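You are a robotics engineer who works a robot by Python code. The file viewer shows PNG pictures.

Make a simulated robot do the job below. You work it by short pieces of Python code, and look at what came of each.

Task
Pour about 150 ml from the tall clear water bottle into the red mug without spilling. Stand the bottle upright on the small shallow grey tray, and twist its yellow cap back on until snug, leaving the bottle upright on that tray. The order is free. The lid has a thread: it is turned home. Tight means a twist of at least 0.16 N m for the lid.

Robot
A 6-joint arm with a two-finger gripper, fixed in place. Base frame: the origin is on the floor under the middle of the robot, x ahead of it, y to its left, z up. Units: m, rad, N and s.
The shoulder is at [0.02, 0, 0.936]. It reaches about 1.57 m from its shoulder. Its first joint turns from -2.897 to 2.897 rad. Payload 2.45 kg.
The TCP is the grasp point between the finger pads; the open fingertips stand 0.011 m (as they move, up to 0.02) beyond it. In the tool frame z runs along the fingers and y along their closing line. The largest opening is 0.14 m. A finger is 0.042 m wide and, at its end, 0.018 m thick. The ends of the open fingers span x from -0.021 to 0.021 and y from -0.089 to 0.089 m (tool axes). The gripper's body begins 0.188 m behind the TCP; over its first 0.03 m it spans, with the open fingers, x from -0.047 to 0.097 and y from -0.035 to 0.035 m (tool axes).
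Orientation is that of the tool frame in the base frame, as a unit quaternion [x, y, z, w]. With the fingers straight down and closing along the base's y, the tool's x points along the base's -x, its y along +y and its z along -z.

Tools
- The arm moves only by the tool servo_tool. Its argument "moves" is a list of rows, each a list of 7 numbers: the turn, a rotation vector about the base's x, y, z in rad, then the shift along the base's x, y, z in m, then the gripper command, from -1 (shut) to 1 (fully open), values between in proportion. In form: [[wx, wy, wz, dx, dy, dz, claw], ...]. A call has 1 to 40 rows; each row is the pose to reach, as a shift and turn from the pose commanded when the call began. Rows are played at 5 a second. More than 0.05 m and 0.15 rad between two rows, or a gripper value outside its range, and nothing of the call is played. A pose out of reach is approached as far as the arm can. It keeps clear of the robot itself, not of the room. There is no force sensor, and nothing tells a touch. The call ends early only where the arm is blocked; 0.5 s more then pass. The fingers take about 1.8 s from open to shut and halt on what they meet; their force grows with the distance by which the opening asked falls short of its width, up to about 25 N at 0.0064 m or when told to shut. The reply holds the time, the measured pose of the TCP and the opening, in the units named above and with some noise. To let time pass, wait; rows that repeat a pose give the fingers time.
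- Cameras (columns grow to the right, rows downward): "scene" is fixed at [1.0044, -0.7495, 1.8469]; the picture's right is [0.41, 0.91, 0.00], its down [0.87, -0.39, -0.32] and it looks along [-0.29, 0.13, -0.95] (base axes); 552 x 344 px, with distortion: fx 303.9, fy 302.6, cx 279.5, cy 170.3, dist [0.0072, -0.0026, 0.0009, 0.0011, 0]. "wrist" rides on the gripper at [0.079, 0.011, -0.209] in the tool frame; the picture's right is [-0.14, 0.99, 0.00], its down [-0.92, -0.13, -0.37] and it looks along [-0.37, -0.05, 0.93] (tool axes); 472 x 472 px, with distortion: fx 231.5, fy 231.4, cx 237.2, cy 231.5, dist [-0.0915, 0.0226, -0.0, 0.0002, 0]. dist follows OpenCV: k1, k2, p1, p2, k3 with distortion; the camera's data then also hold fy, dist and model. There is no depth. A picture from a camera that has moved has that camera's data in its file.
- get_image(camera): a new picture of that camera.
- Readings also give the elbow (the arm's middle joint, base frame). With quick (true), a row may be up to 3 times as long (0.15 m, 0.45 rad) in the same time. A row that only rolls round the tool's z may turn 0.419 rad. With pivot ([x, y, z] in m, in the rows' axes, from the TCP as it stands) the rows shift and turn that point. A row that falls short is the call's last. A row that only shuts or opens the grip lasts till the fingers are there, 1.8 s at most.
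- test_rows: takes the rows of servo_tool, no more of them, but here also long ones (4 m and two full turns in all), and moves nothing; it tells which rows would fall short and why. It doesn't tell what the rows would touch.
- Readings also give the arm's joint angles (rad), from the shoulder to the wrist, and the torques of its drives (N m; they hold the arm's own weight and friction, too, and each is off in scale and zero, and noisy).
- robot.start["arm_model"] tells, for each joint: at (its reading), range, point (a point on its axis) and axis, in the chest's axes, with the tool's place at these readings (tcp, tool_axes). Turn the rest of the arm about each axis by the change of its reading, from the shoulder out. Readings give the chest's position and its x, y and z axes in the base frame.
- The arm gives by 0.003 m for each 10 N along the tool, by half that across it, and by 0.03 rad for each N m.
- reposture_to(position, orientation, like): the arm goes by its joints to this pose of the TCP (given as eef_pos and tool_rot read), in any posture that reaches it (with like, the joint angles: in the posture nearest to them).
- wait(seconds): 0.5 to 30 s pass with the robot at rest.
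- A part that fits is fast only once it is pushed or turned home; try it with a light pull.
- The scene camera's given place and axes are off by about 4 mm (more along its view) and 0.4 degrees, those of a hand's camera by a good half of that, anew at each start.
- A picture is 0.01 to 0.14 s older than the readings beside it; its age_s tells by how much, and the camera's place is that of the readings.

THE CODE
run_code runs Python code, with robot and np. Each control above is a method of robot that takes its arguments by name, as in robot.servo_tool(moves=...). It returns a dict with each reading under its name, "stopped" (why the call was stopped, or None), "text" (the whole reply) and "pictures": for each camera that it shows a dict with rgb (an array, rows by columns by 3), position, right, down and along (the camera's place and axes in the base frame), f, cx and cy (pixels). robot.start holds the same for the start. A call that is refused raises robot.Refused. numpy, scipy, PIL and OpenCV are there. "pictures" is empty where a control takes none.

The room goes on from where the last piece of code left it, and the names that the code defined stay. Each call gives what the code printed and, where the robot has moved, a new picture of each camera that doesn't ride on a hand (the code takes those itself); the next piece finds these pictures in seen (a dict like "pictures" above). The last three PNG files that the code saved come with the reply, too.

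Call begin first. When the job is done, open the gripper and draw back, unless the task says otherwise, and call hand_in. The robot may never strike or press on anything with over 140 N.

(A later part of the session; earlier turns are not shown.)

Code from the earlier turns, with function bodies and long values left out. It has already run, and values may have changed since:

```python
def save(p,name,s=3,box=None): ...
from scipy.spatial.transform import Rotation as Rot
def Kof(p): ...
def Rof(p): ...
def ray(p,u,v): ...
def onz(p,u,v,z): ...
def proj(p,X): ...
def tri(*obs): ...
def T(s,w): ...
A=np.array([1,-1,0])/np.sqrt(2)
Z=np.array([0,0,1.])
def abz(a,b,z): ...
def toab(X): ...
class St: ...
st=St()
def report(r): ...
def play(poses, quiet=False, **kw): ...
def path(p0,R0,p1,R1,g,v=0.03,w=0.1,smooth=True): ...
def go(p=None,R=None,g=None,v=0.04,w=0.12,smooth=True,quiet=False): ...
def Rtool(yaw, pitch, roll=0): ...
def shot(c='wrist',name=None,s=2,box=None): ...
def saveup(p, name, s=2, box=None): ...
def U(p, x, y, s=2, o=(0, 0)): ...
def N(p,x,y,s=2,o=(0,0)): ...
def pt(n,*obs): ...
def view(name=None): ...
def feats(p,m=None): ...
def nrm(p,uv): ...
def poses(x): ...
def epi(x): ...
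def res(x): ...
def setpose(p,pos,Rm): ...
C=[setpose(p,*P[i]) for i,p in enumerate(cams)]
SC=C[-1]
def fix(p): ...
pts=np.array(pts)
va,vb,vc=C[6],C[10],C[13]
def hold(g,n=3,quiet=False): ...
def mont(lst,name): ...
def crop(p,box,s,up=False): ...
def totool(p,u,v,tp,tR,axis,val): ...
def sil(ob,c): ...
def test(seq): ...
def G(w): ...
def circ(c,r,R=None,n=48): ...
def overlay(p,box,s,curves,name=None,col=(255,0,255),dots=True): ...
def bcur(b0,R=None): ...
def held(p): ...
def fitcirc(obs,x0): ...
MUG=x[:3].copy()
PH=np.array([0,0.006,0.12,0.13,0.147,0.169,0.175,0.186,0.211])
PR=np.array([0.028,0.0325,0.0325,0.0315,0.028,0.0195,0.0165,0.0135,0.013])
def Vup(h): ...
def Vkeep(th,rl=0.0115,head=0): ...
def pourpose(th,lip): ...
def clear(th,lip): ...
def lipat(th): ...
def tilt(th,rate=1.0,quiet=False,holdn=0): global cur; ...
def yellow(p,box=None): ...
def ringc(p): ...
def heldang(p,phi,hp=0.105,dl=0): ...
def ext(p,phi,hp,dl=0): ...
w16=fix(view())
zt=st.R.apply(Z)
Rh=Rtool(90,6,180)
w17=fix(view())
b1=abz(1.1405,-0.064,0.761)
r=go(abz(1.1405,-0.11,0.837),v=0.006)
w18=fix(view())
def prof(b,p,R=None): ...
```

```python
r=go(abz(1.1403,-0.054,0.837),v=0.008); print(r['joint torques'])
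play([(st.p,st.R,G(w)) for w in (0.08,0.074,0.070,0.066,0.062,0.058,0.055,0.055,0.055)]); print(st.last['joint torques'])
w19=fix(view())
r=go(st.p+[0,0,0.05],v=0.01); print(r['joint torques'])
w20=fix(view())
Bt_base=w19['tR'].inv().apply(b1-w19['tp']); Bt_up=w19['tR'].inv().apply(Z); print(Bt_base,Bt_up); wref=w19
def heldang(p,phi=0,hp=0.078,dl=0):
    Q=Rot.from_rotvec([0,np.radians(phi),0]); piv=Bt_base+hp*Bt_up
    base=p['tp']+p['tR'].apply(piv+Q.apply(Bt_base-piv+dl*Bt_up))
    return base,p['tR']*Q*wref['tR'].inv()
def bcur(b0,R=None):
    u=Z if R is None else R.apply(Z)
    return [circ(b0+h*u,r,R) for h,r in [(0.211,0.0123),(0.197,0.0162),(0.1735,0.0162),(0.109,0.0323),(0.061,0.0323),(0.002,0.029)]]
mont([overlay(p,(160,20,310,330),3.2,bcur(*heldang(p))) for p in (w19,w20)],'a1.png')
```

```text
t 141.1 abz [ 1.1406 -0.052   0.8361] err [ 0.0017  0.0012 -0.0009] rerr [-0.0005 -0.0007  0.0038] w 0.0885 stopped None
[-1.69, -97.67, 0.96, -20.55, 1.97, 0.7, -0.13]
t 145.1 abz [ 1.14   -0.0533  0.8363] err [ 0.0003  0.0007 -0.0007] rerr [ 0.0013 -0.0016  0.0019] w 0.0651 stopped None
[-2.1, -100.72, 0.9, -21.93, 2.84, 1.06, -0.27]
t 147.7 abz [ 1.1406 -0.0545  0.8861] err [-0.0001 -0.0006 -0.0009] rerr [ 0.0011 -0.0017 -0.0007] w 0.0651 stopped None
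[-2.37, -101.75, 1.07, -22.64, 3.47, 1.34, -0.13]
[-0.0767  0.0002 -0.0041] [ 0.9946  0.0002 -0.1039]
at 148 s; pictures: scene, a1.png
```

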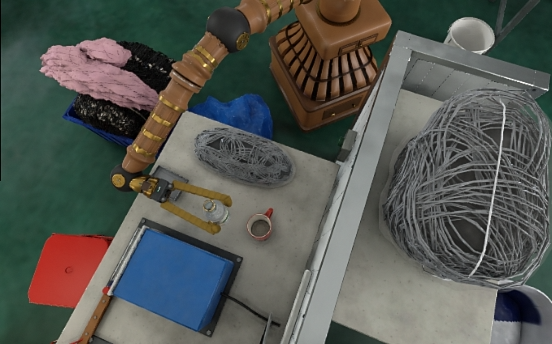

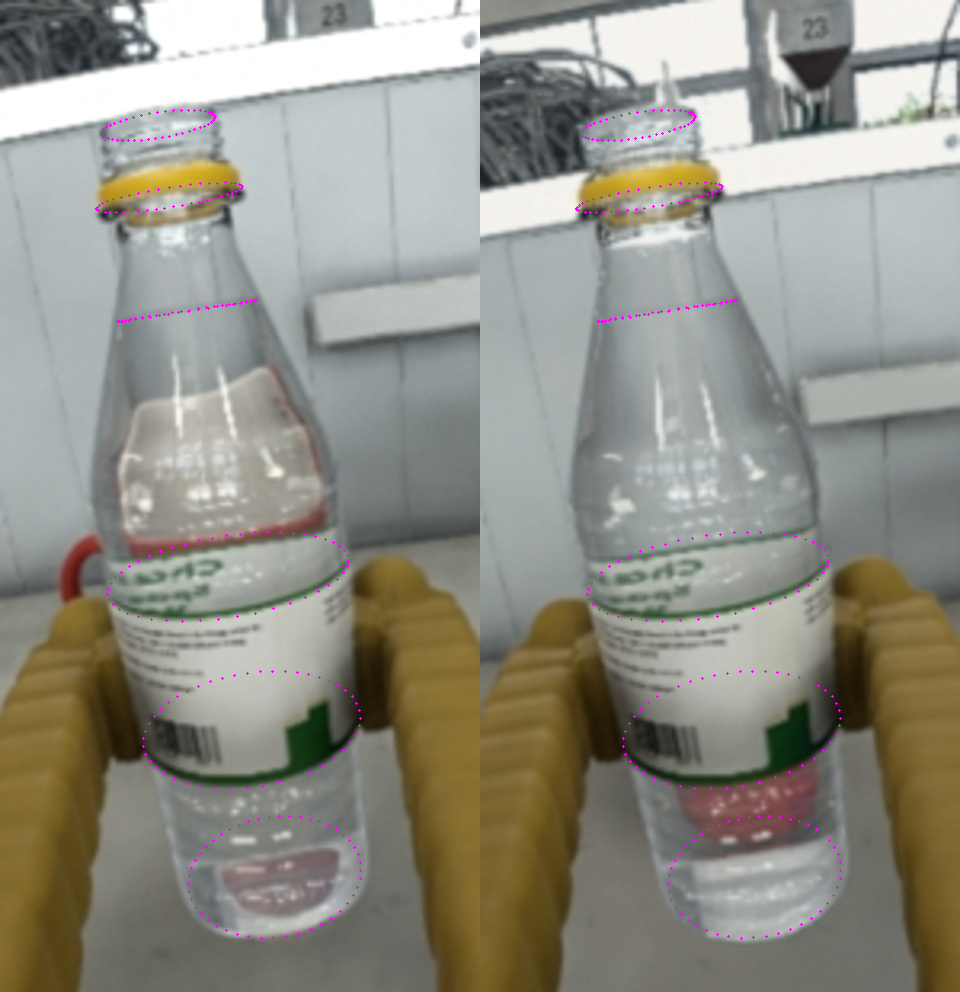

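```python
Rup=Rh; print(Rup.apply(Bt_up))
for th in [0,20,40,55,60,65,70,80]: print(th,clear(th,lipat(th)))
test([pourpose(th,lipat(th))[:2] for th in range(20,91,10)])
p,R=pourpose(20,lipat(20))[:2]; go(p,R,v=0.015,w=0.05); cur=20
tilt(55,1.5)
w21=fix(view())
overlay(w21,(0,0,472,472),2,bcur(*heldang(w21))[:2]+[circ(MUG,0.0372)],'b1.png'); crop(fix(shot('scene')),(190,170,310,270),8).save('a1.png')
def ringc(p):
    m=yellow(p,(170,30,260,120)); y,x=np.nonzero(m); return x.mean().round(2),y.mean().round(2),x.min(),x.max(),y.min(),y.max(),len(x)
print(ringc(w20),ringc(w21))
```

```text
[0.0006 0.0004 1.    ]
0 (np.float64(0.0198), np.float64(0.068), array([ 1.1253, -0.0119,  0.9048]))
20 (np.float64(0.047), np.float64(0.0423), array([ 1.1253, -0.0347,  0.8799]))
40 (np.float64(0.0392), np.float64(0.0277), array([ 1.1253, -0.0482,  0.857 ]))
55 (np.float64(0.0218), np.float64(0.0225), array([ 1.1253, -0.0572,  0.8402]))
60 (np.float64(0.0183), np.float64(0.0226), array([ 1.1253, -0.063 ,  0.8362]))
65 (np.float64(0.0149), np.float64(0.0267), array([ 1.1253, -0.0679,  0.8357]))
70 (np.float64(0.0137), np.float64(0.0356), array([ 1.1253, -0.0723,  0.8396]))
80 (np.float64(0.0147), np.float64(0.0622), array([ 1.1253, -0.0783,  0.8554]))
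every row is in reach
t 150.8 abz [ 1.1241 -0.035   0.8805] err [-0.001   0.0006  0.0006] rerr [-0.0014  0.0041 -0.0035] w 0.0651 stopped None
t 156.1 abz [ 1.1254 -0.0566  0.8414] err [0.0005 0.0004 0.0012] rerr [ 0.0002 -0.0016  0.003 ] w 0.0651 stopped None
(np.float64(211.63), np.float64(76.32), np.int64(192), np.int64(232), np.int64(72), np.int64(82), 207) (np.float64(211.87), np.float64(76.26), np.int64(191), np.int64(233), np.int64(71), np.int64(84), 274)
at 157 s; pictures: scene, b1.png, a1.png
```

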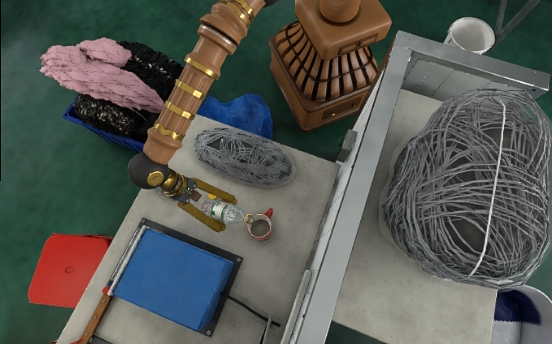

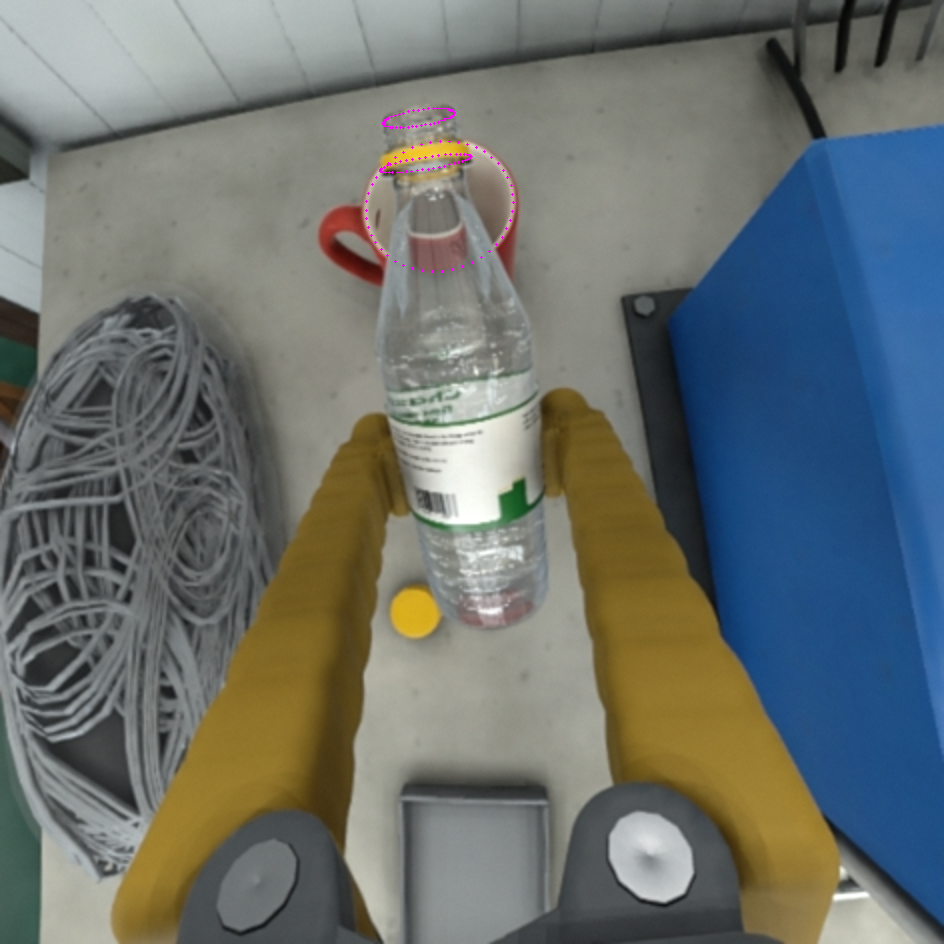

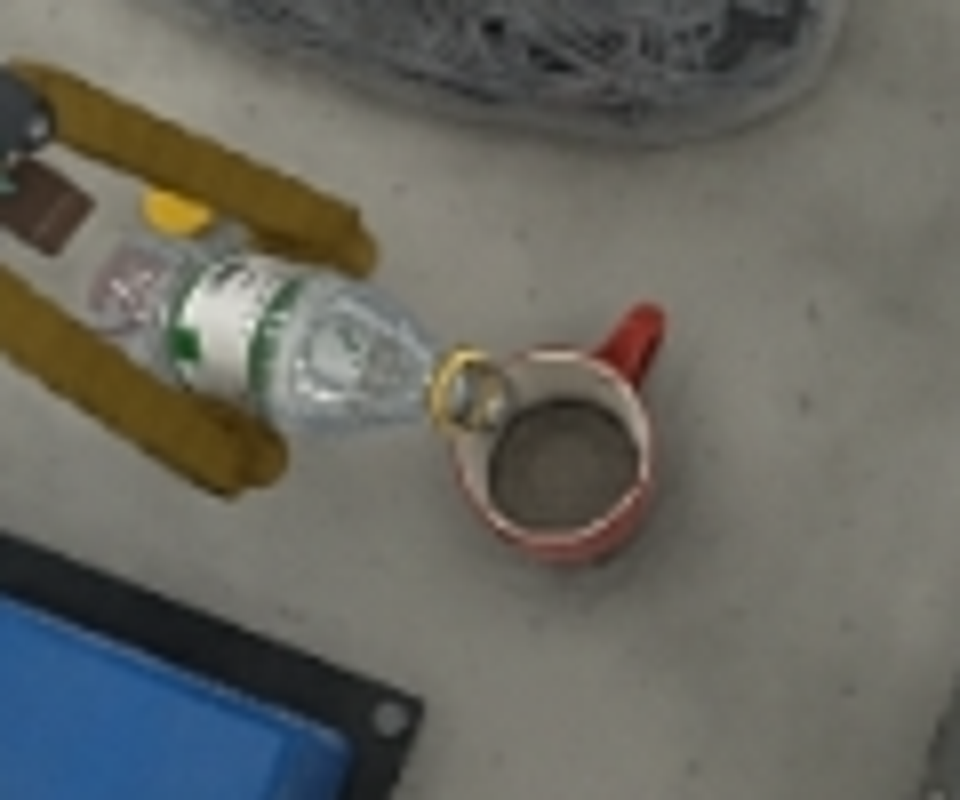

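```python
def lipat(th):
    z=np.interp(th,[0,30,45,55,60,65,70,75,80,90],[1.04,0.99,0.945,0.917,0.903,0.893,0.886,0.882,0.879,0.876])
    b=np.interp(th,[0,30,45,55,62,90],[-0.08,-0.045,-0.022,-0.015,-0.011,-0.011])
    return abz(1.1255,0.069+b,z)
print([clear(t,lipat(t))[0] for t in (60,65,70,75,80,85)])
tilt(71,0.8); pa=fix(shot()); sa=fix(shot('scene'))
tilt(76,0.6); pb=fix(shot()); sb=fix(shot('scene'))
robot.wait(seconds=1.5); pc=fix(shot())
mont([crop(p,(150,0,290,200),3.4) for p in (pa,pb)],'a1.png'); mont([crop(p,(220,195,290,260),7) for p in (sa,sb)],'b1.png'); crop(pc,(140,0,300,200),5).save('c1.png')
print(ringc(pc))
```

```text
[np.float64(0.0164), np.float64(0.0135), np.float64(0.0122), np.float64(0.0129), np.float64(0.0139), np.float64(0.0159)]
t 161.0 abz [ 1.124  -0.0684  0.8422] err [0.0003 0.0021 0.0002] rerr [-0.0012  0.0008  0.0014] w 0.0651 stopped None
t 163.5 abz [ 1.1254 -0.0732  0.8495] err [ 0.0002  0.0001 -0.    ] rerr [0.0013 0.0036 0.0012] w 0.0651 stopped None
(np.float64(211.83), np.float64(76.25), np.int64(190), np.int64(233), np.int64(71), np.int64(84), 279)
at 166 s; pictures: scene, a1.png, b1.png, c1.png
```

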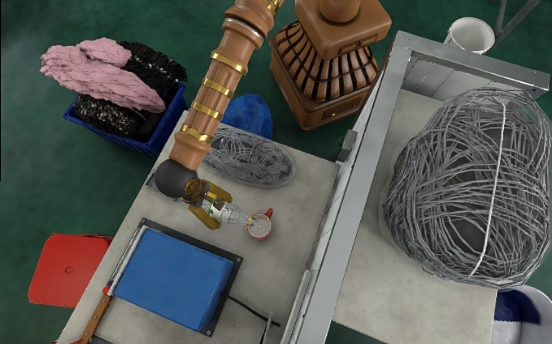

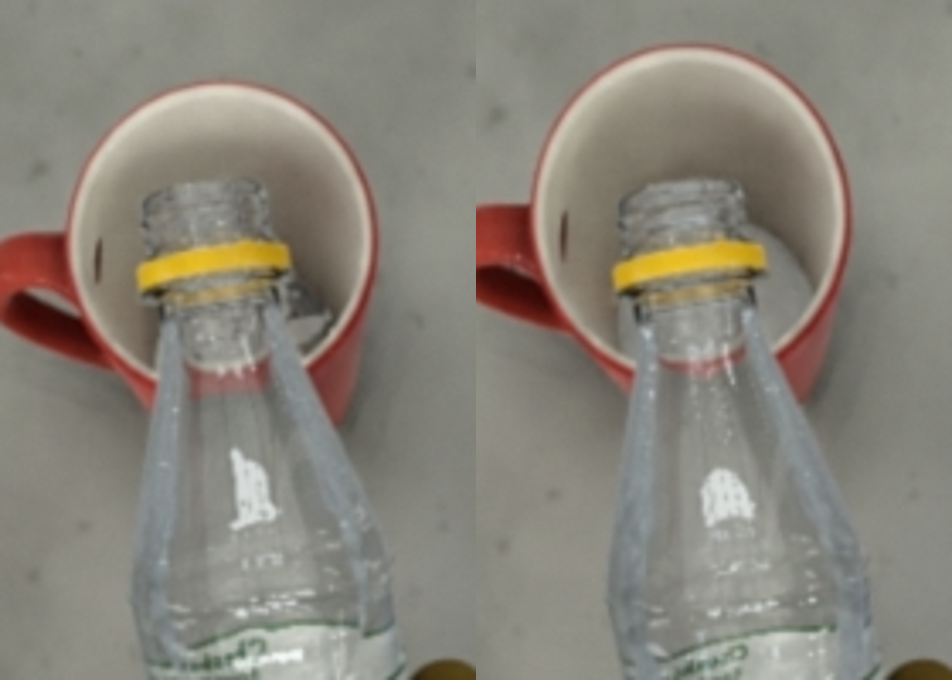

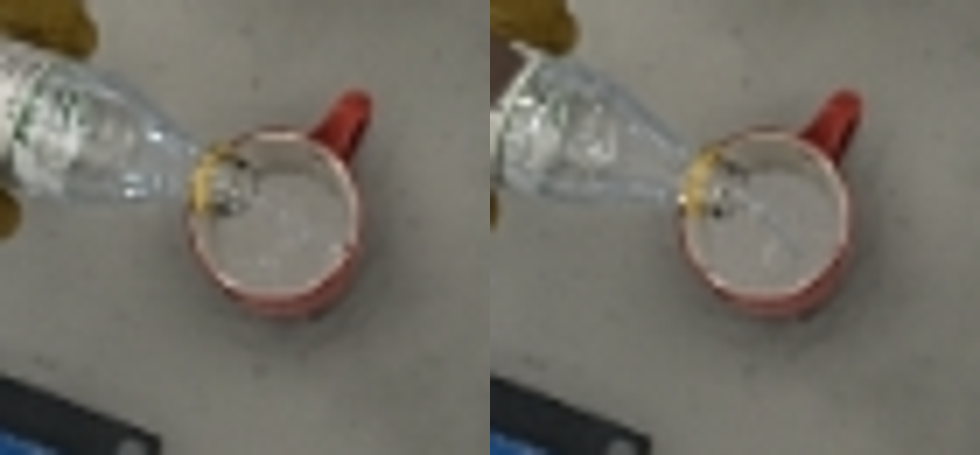

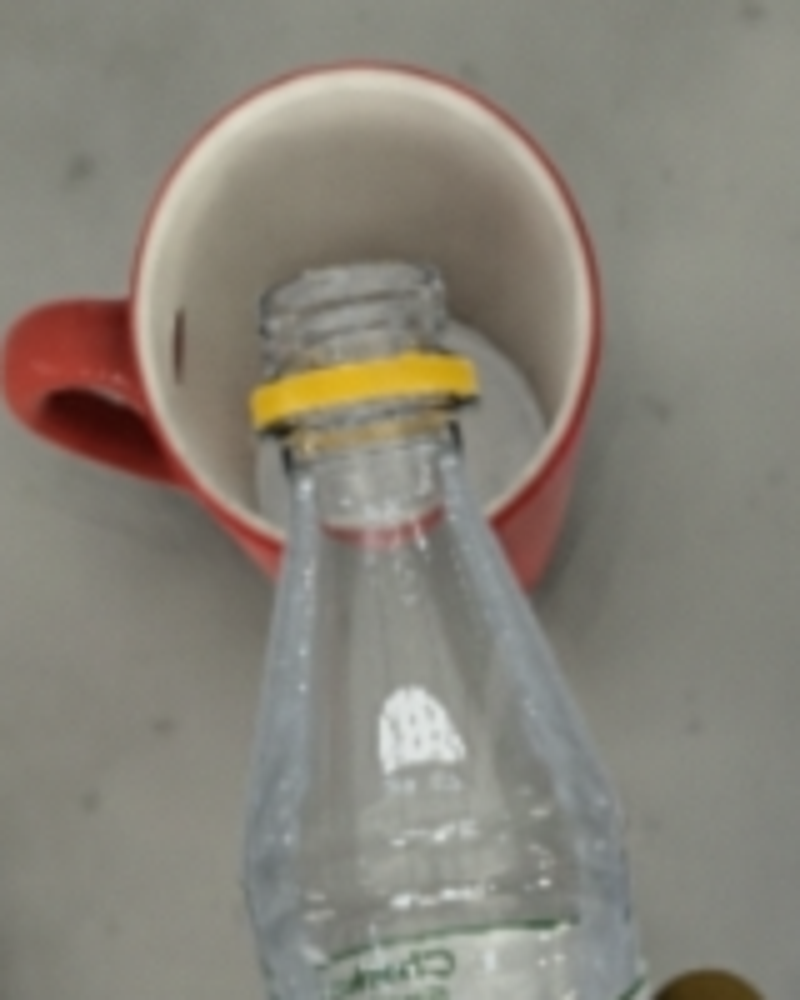

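```python
pd=fix(shot())
tilt(79,0.4); robot.wait(seconds=3); pe=fix(shot())
def mugr(z): return np.interp(z,[0.767,0.856],[0.0342,0.0355])
def muglev(p,pts,s,o,c=None):
    c=MUG if c is None else c
    out=[]
    for x,y in pts:
        ob=N(p,x,y,s,o); zs=np.arange(0.75,0.86,0.0002); oo,d=ray(*ob)
        X=oo+d*((zs-oo[2])/d[2])[:,None]; e=np.hypot(*(X-c)[:,:2].T)-mugr(zs)
        i=np.nonzero((e[:-1]>0)&(e[1:]<=0))[0]; out.append(round(zs[i[0]],4) if len(i) else None)
    return out
print(muglev(pc,[(455,322),(505,360),(540,415)],5,(140,0)))
def mc(z): return circ(np.r_[MUG[:2],z],mugr(z))
overlay(pe,(150,0,280,130),7,[circ(MUG,0.0372),mc(0.79),mc(0.80)],'a1.png'); crop(pe,(150,0,280,130),7).save('b1.png')
```

```text
t 171.1 abz [ 1.1249 -0.0733  0.855 ] err [0.0008 0.0014 0.0003] rerr [ 0.0022  0.0016 -0.0005] w 0.0651 stopped None
[np.float64(0.7814), np.float64(0.7774), np.float64(0.7734)]
at 174 s; pictures: scene, a1.png, b1.png
```

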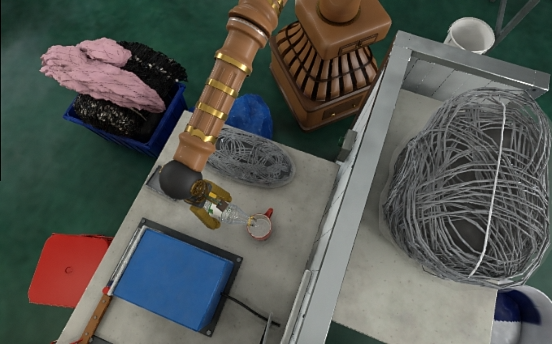

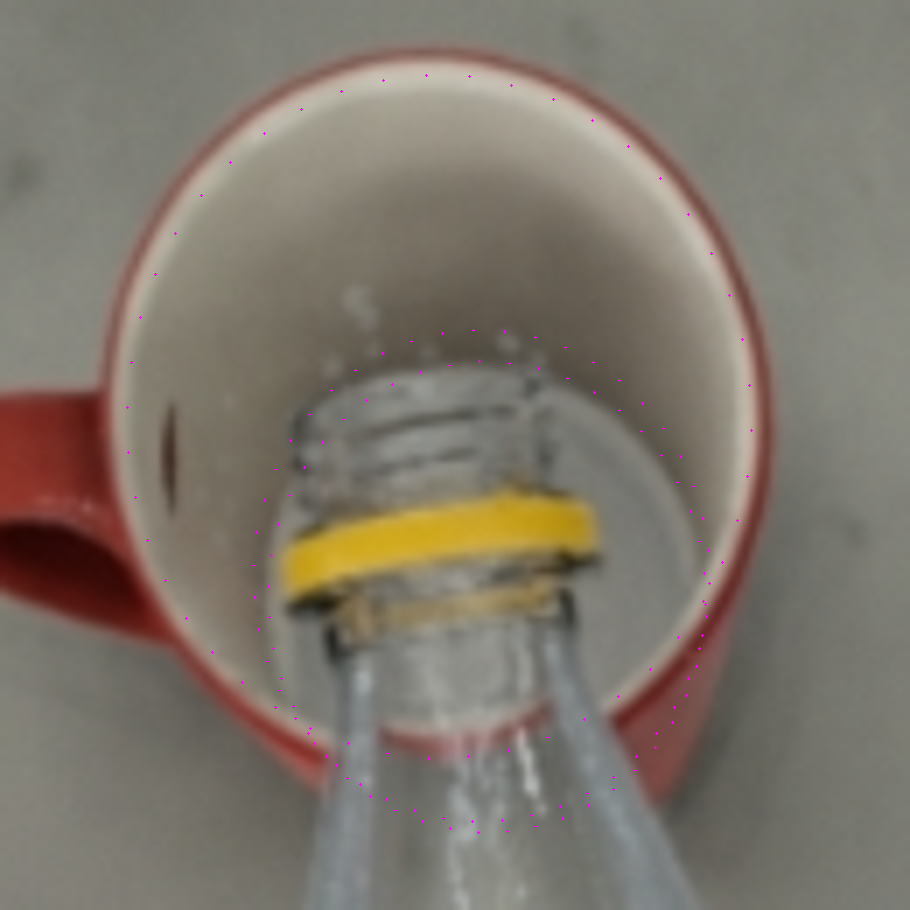

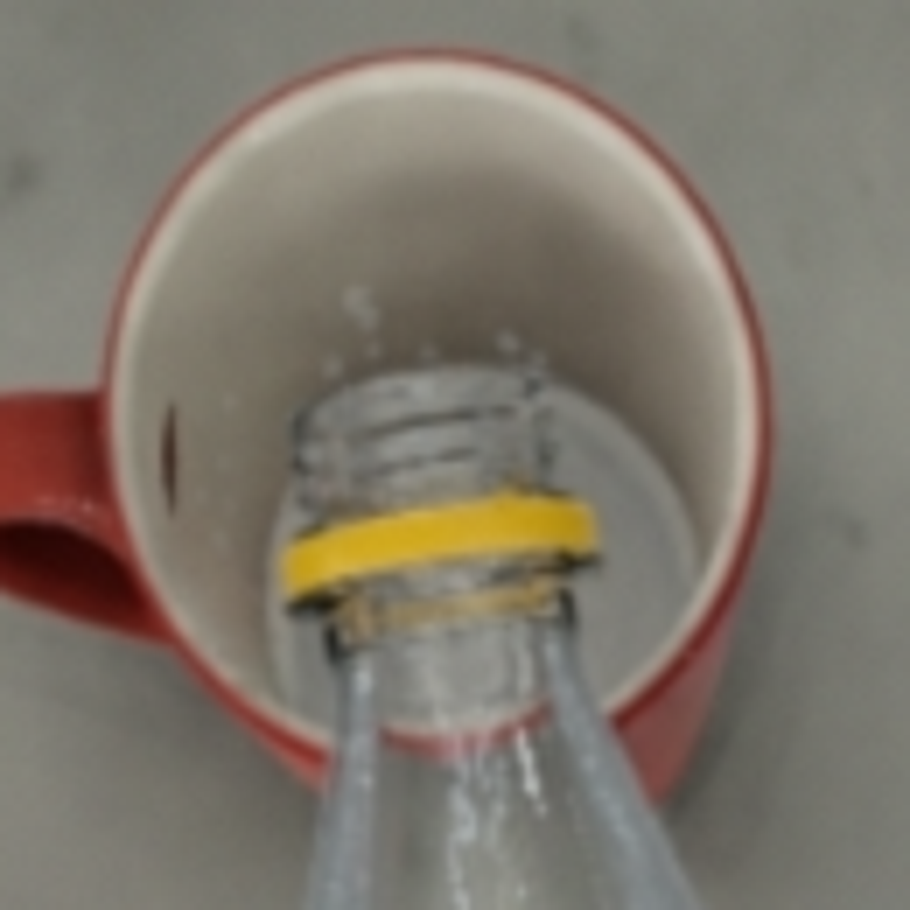

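```python
tilt(66,1.2,holdn=5); pf=fix(shot())
tilt(20,2.0,quiet=True)
go(abz(1.125,-0.08,0.885),Rup,v=0.015,w=0.05); robot.wait(seconds=2)
w22=fix(view()); print(ringc(w22),st.last['joint torques'])
b,R=heldang(w22); u=R.apply(Z)
def levs(p,hh,box=(175,110,295,240),s=8,name='a1.png'):
    b,R=heldang(p); u=R.apply(Z)
    return overlay(p,box,s,[circ(b+h*u,np.interp(h,PH,PR)-0.0005,R) for h in hh],name)
levs(w22,[0.12,0.13]); crop(w22,(175,110,295,240),8).save('b1.png')
```

```text
t 181.1 abz [ 1.1259 -0.0663  0.8375] err [ 0.0001 -0.0008  0.0001] rerr [ 0.0022 -0.0003  0.0025] w 0.0651 stopped None
t 188.9 abz [ 1.1251 -0.079   0.8857] err [0.0008 0.0007 0.0007] rerr [-0.0036 -0.0004  0.0071] w 0.0651 stopped None
(np.float64(212.27), np.float64(76.3), np.int64(192), np.int64(232), np.int64(72), np.int64(82), 215) [-1.73, -100.37, 0.7, -22.54, 3.24, 1.4, -0.19]
at 191 s; pictures: scene, a1.png, b1.png
```

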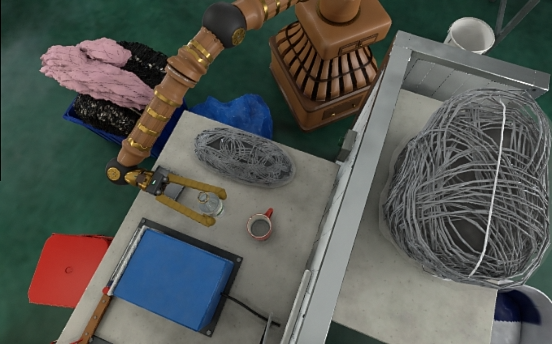

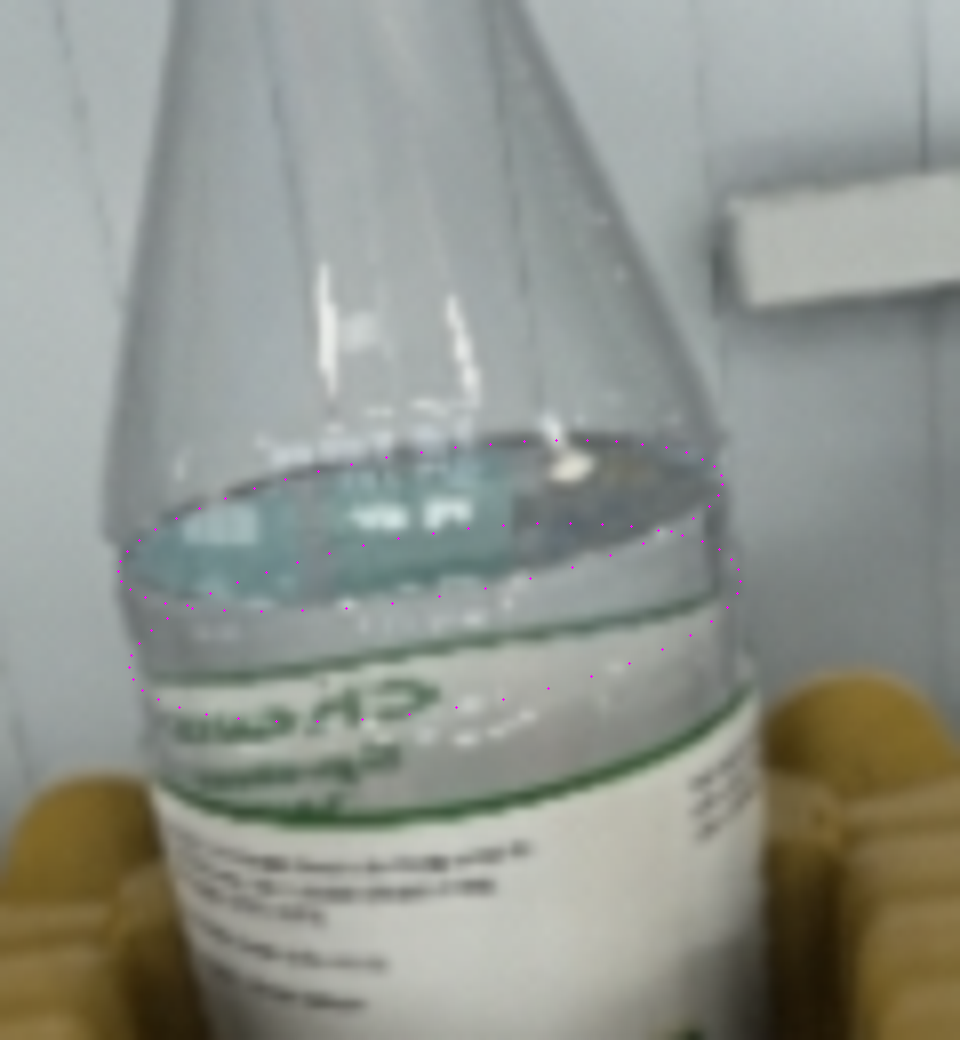

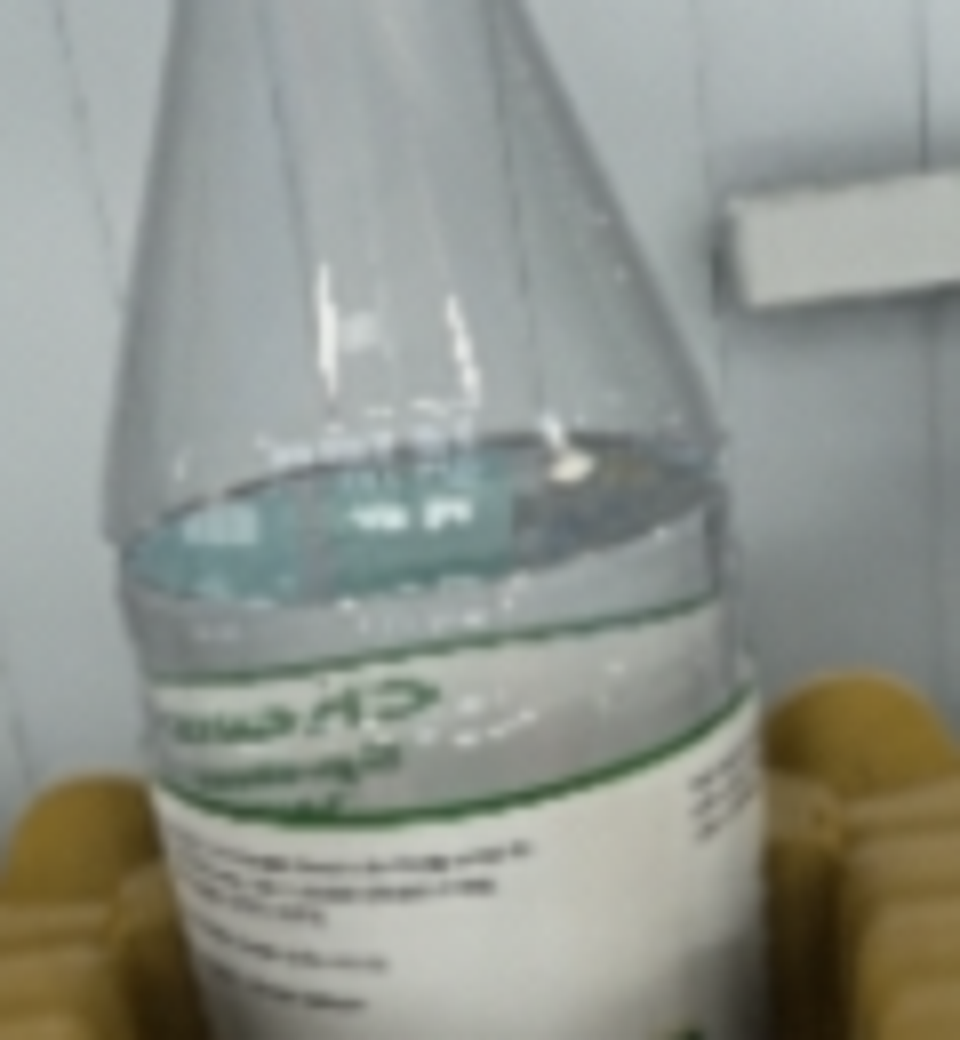

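```python
V0=Vup(0.1735); print(V0-Vup(0.1305))
p,R=pourpose(20,lipat(20))[:2]; go(p,R,v=0.015,w=0.05,quiet=True); cur=20
tilt(66,1.8,quiet=True); tilt(77,1.0,quiet=True); tilt(82.3,0.4); robot.wait(seconds=5); pg=fix(shot())
tilt(66,1.2,holdn=5); ph=fix(shot())
tilt(20,2.0,quiet=True)
go(abz(1.125,-0.08,0.885),Rup,v=0.015,w=0.05); robot.wait(seconds=2)
w23=fix(view()); print(ringc(w23),st.last['joint torques'])
levs(w23,[0.11,0.12]); crop(w23,(175,110,295,240),8).save('b1.png')
overlay(pg,(150,0,280,130),7,[circ(MUG,0.0372),mc(0.80),mc(0.81)],'c1.png')
```

```text
84.53114204752205
t 205.6 abz [ 1.1273 -0.076   0.8621] err [ 0.0015 -0.0014  0.001 ] rerr [-0.0026  0.0026  0.0031] w 0.0651 stopped None
t 214.8 abz [ 1.1259 -0.0658  0.8364] err [ 0.0005 -0.0005 -0.001 ] rerr [-0.0031  0.0022  0.0014] w 0.0651 stopped None
t 222.5 abz [ 1.1259 -0.0807  0.8832] err [ 0.0002 -0.0011 -0.0018] rerr [ 0.0044 -0.0018  0.0023] w 0.0651 stopped None
(np.float64(212.47), np.float64(76.32), np.int64(192), np.int64(232), np.int64(72), np.int64(82), 212) [-1.72, -100.84, 0.38, -21.54, 2.88, 1.24, -0.2]
at 225 s; pictures: scene, a1.png, b1.png, c1.png
```

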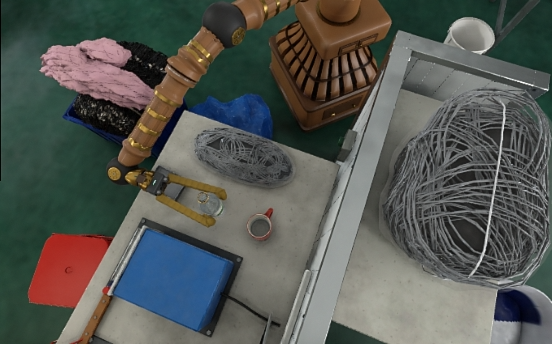

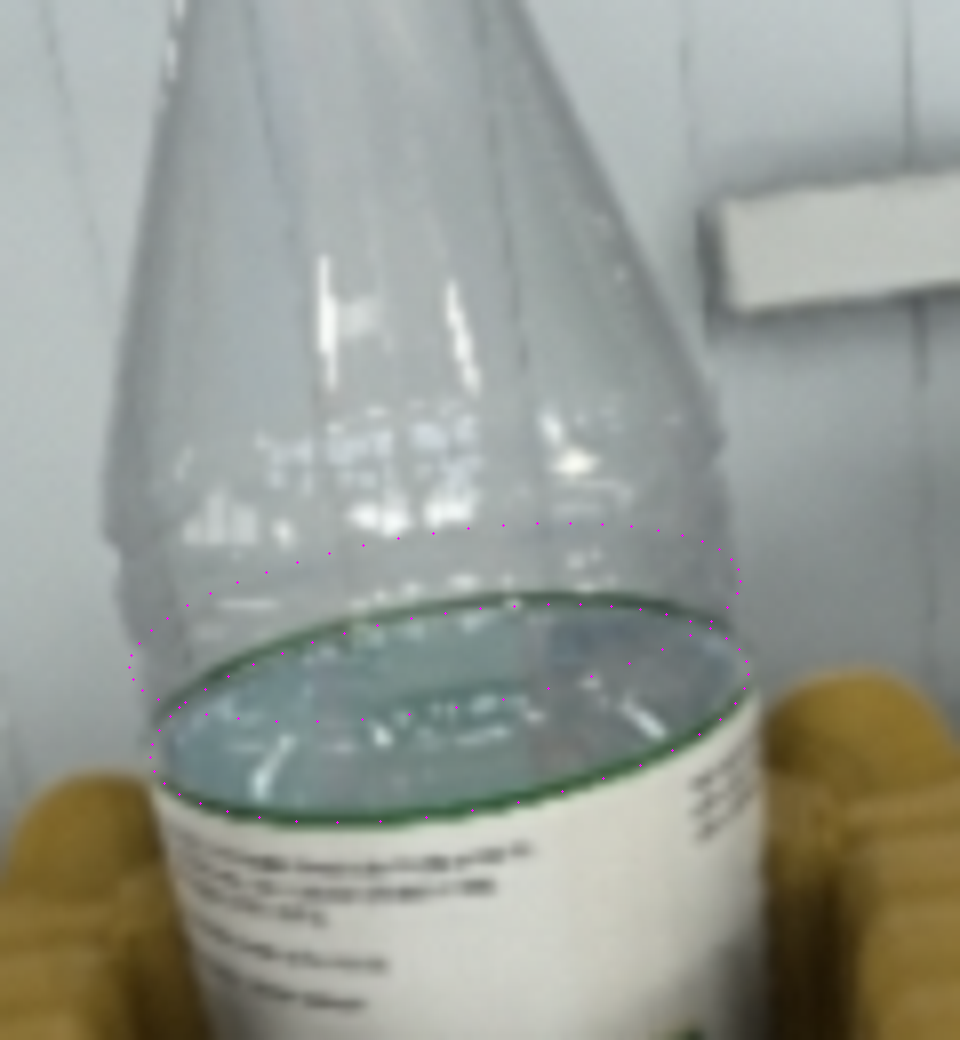

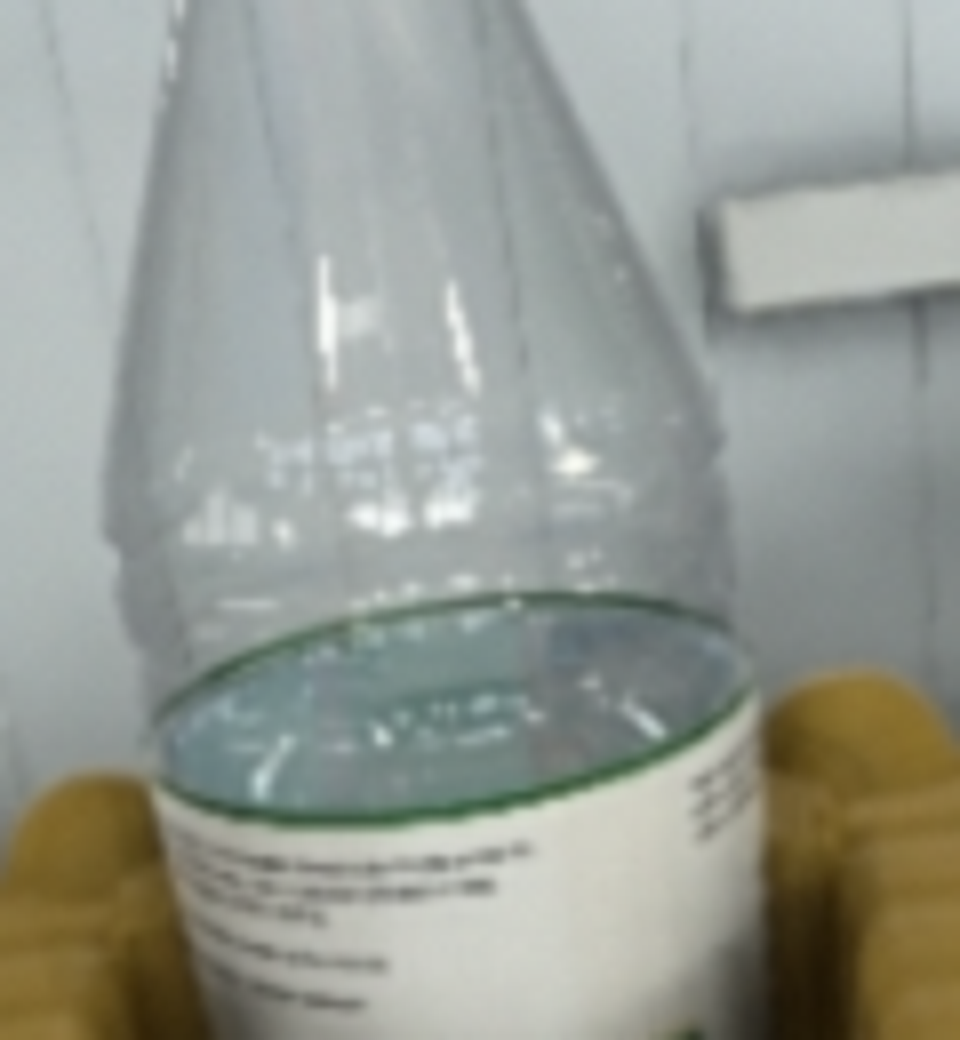

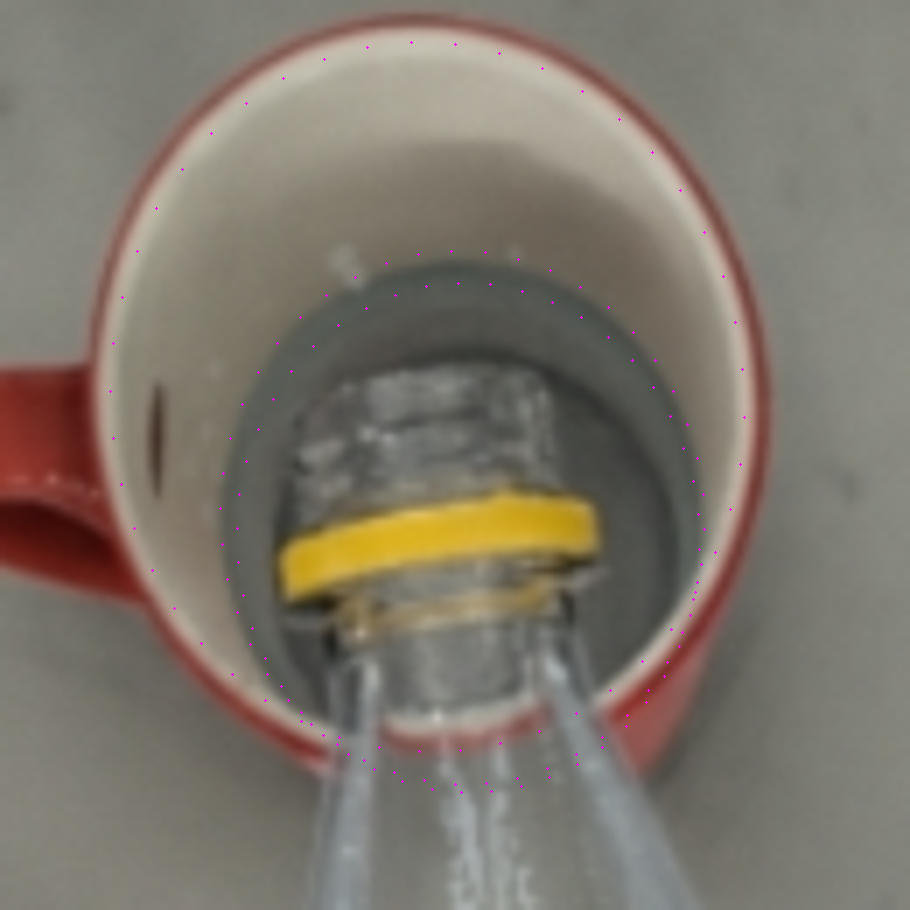

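```python
print(V0-Vup(0.1095))
w1=C[1]
pt('pink tip',N(w1,157,255),N(SC,496,325,3),N(vc,165,70))
pt('basket corner',N(w1,200,330),N(vc,222,250),N(vb,135,275))
m=(pts[:,1]<-0.4)&(pts[:,2]>0.5); print(pts[m][:20])
for x,y in [(470,60),(515,160),(560,200),(620,215),(700,220)]: print('coil edge',toab(onz(*N(vc,x,y),0.79)),toab(onz(*N(vc,x,y),0.82)))
zr=0.7755
cs=[toab(onz(*N(vc,x,y),zr)) for x,y in [(390,330),(563,327),(558,440),(400,445)]]; print(np.array(cs),np.mean(cs,0))
cs=[toab(onz(*N(w21,x,y),zr)) for x,y in [(400,786),(549,787)]]; print(np.array(cs))
Rt_=Rtool(73,6,180)
test([(abz(1.10,-0.2,0.90),Rtool(80,6,180)),(abz(1.094,-0.305,0.89),Rt_),(abz(1.094,-0.305,0.84),Rt_)])
```

```text
149.7388007740479
pink tip [ 0.7254 -0.6218  0.5183] [0.0022 0.0077 0.0057]
basket corner [ 0.8903 -0.7447  0.2576] [0.0081 0.0009 0.0082]
[]
coil edge [ 0.8825 -0.2926  0.79  ] [ 0.894  -0.2939  0.82  ]
coil edge [ 0.9418 -0.2717  0.79  ] [ 0.948  -0.2749  0.82  ]
coil edge [ 0.9692 -0.2449  0.79  ] [ 0.973  -0.2504  0.82  ]
coil edge [ 0.9831 -0.2056  0.79  ] [ 0.9857 -0.2146  0.82  ]
coil edge [ 0.9921 -0.1509  0.79  ] [ 0.9939 -0.1648  0.82  ]
[[ 1.0379 -0.3749  0.7755]
 [ 1.0535 -0.2471  0.7755]
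 [ 1.1417 -0.2576  0.7755]
 [ 1.1283 -0.385   0.7755]] [ 1.0904 -0.3161  0.7755]
[[ 1.0554 -0.2425  0.7755]
 [ 1.1447 -0.2505  0.7755]]
every row is in reach
at 225 s; pictures: scene
```

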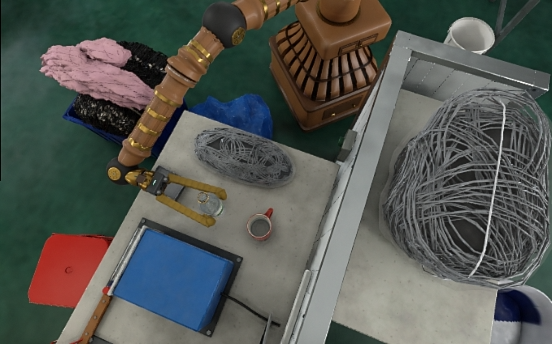

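```python
TR=abz(1.091,-0.3145,0.764)
go(abz(1.11,-0.19,0.90),Rtool(82,6,180),v=0.02,w=0.04,quiet=True)
pT=TR-Rt_.apply(Bt_base); print(toab(pT))
r=go(pT+[0,0,0.05],Rt_,v=0.02,w=0.04); print(r['joint torques'])
r=go(pT+[0,0,0.022],v=0.008); print(r['joint torques'])
w24=fix(view()); overlay(w24,(140,170,360,400),4,[circ(TR,0.0325)],'a1.png')
overlay(fix(shot('scene')),(120,140,210,220),10,[circ(TR,0.0325)],'b1.png')
```

```text
[ 1.0943 -0.3028  0.8398]
t 229.4 abz [ 1.0954 -0.3022  0.89  ] err [ 0.0012 -0.0004  0.0002] rerr [0.0019 0.0037 0.0004] w 0.0651 stopped None
[-1.81, -98.93, 0.94, -21.58, 2.96, 1.33, -0.17]
t 231.0 abz [ 1.0947 -0.3045  0.8623] err [-0.0009 -0.0015  0.0005] rerr [ 0.0008  0.0019 -0.0012] w 0.0651 stopped None
[-3.35, -99.88, 0.68, -21.13, 3.13, 1.38, -0.15]
at 231 s; pictures: scene, a1.png, b1.png
```

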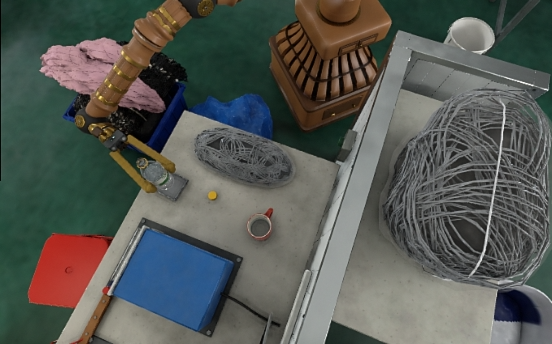

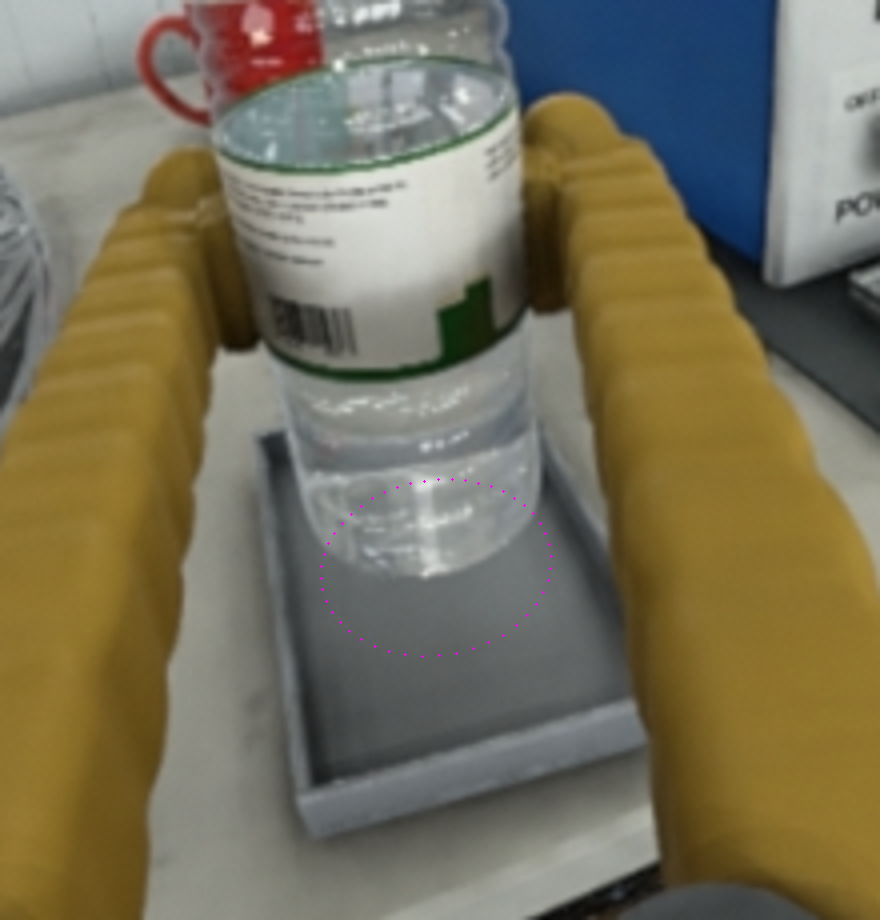

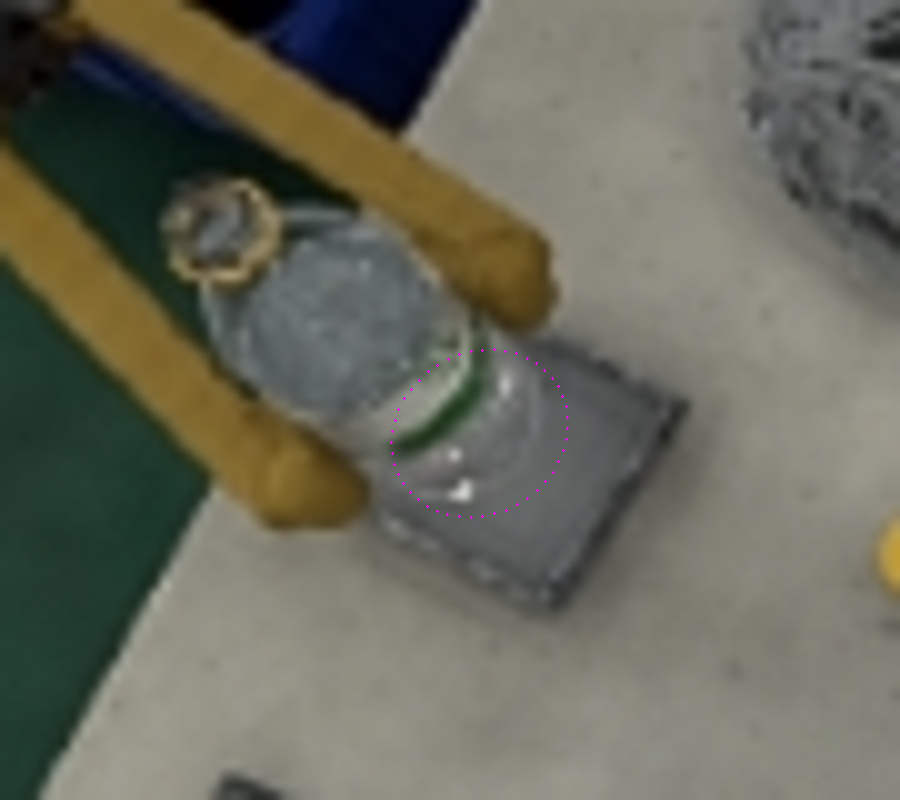

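```python
pT=pT+0.001*A
r=go(pT+[0,0,0.007],v=0.005); print(r['joint torques'])
for dz in (0.005,0.004,0.003,0.002,0.001,0,-0.001,-0.002,-0.003):
    r=go(pT+[0,0,dz],quiet=True); print(dz,r['eef_pos'][2],r['joint torques'])
    if r['joint torques'][4]<2.25: break
```

```text
t 232.7 abz [ 1.0951 -0.3031  0.8485] err [-0.0004 -0.0001  0.0017] rerr [0.0006 0.0033 0.0018] w 0.0651 stopped None
[-2.32, -99.98, 0.83, -21.25, 2.92, 1.35, -0.17]
0.005 0.8452 [-2.11, -101.24, 0.94, -21.43, 3.01, 1.41, -0.24]
0.004 0.8426 [-1.99, -100.81, 1.12, -21.48, 2.99, 1.51, -0.21]
0.003 0.843 [-1.97, -101.03, 0.43, -21.37, 3.0, 1.47, -0.24]
0.002 0.8431 [-2.01, -100.57, 0.84, -21.52, 2.96, 1.38, -0.25]
0.001 0.8418 [-2.05, -100.1, 0.73, -21.96, 3.04, 1.55, -0.31]
0 0.8417 [-1.49, -99.94, 0.95, -21.94, 3.04, 1.36, -0.21]
-0.001 0.8415 [-2.65, -96.02, 0.76, -20.47, 2.12, 0.51, -0.24]
at 236 s; pictures: scene
```

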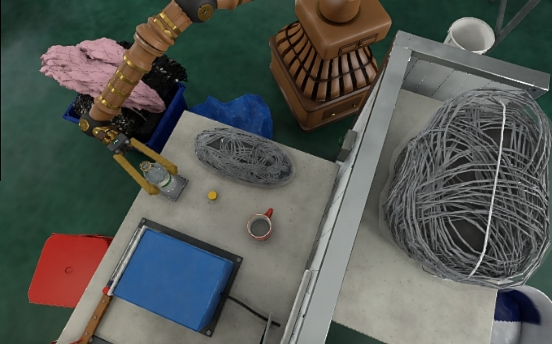

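```python
w25=fix(view())
play([(st.p,st.R,G(w)) for w in (0.060,0.063,0.066,0.069,0.072,0.076,0.080,0.085,0.088,0.088,0.088)])
w26=fix(view())
zt=st.R.apply(Z)
r=go(st.p-0.07*zt+[0,0,0.01],v=0.012); print(r['joint torques'])
w27=fix(view())
b2=heldang(w25)[0]; print(toab(b2))
mont([overlay(p,(160,20,310,330),3.2,bcur(b2)) for p in (w26,w27)],'a1.png')
r=go(st.p+[0,0,0.12],v=0.02); w28=fix(view()); overlay(w28,(0,0,472,472),2,bcur(b2),'b1.png')
```

```text
t 239.7 abz [ 1.0954 -0.3036  0.84  ] err [-0.0005 -0.0006  0.0012] rerr [-0.0009  0.003   0.0005] w 0.0881 stopped None
t 242.3 abz [ 1.0754 -0.3697  0.8565] err [ 0.0001 -0.0005  0.0004] rerr [-0.0009  0.003   0.0005] w 0.0881 stopped None
[-2.26, -96.62, 1.42, -20.29, 2.16, 0.65, -0.2]
[ 1.093  -0.312   0.7644]
t 245.1 abz [ 1.0751 -0.3697  0.9758] err [-0.0001 -0.0003 -0.0003] rerr [-0.001   0.003  -0.0022] w 0.0881 stopped None
at 246 s; pictures: scene, a1.png, b1.png
```

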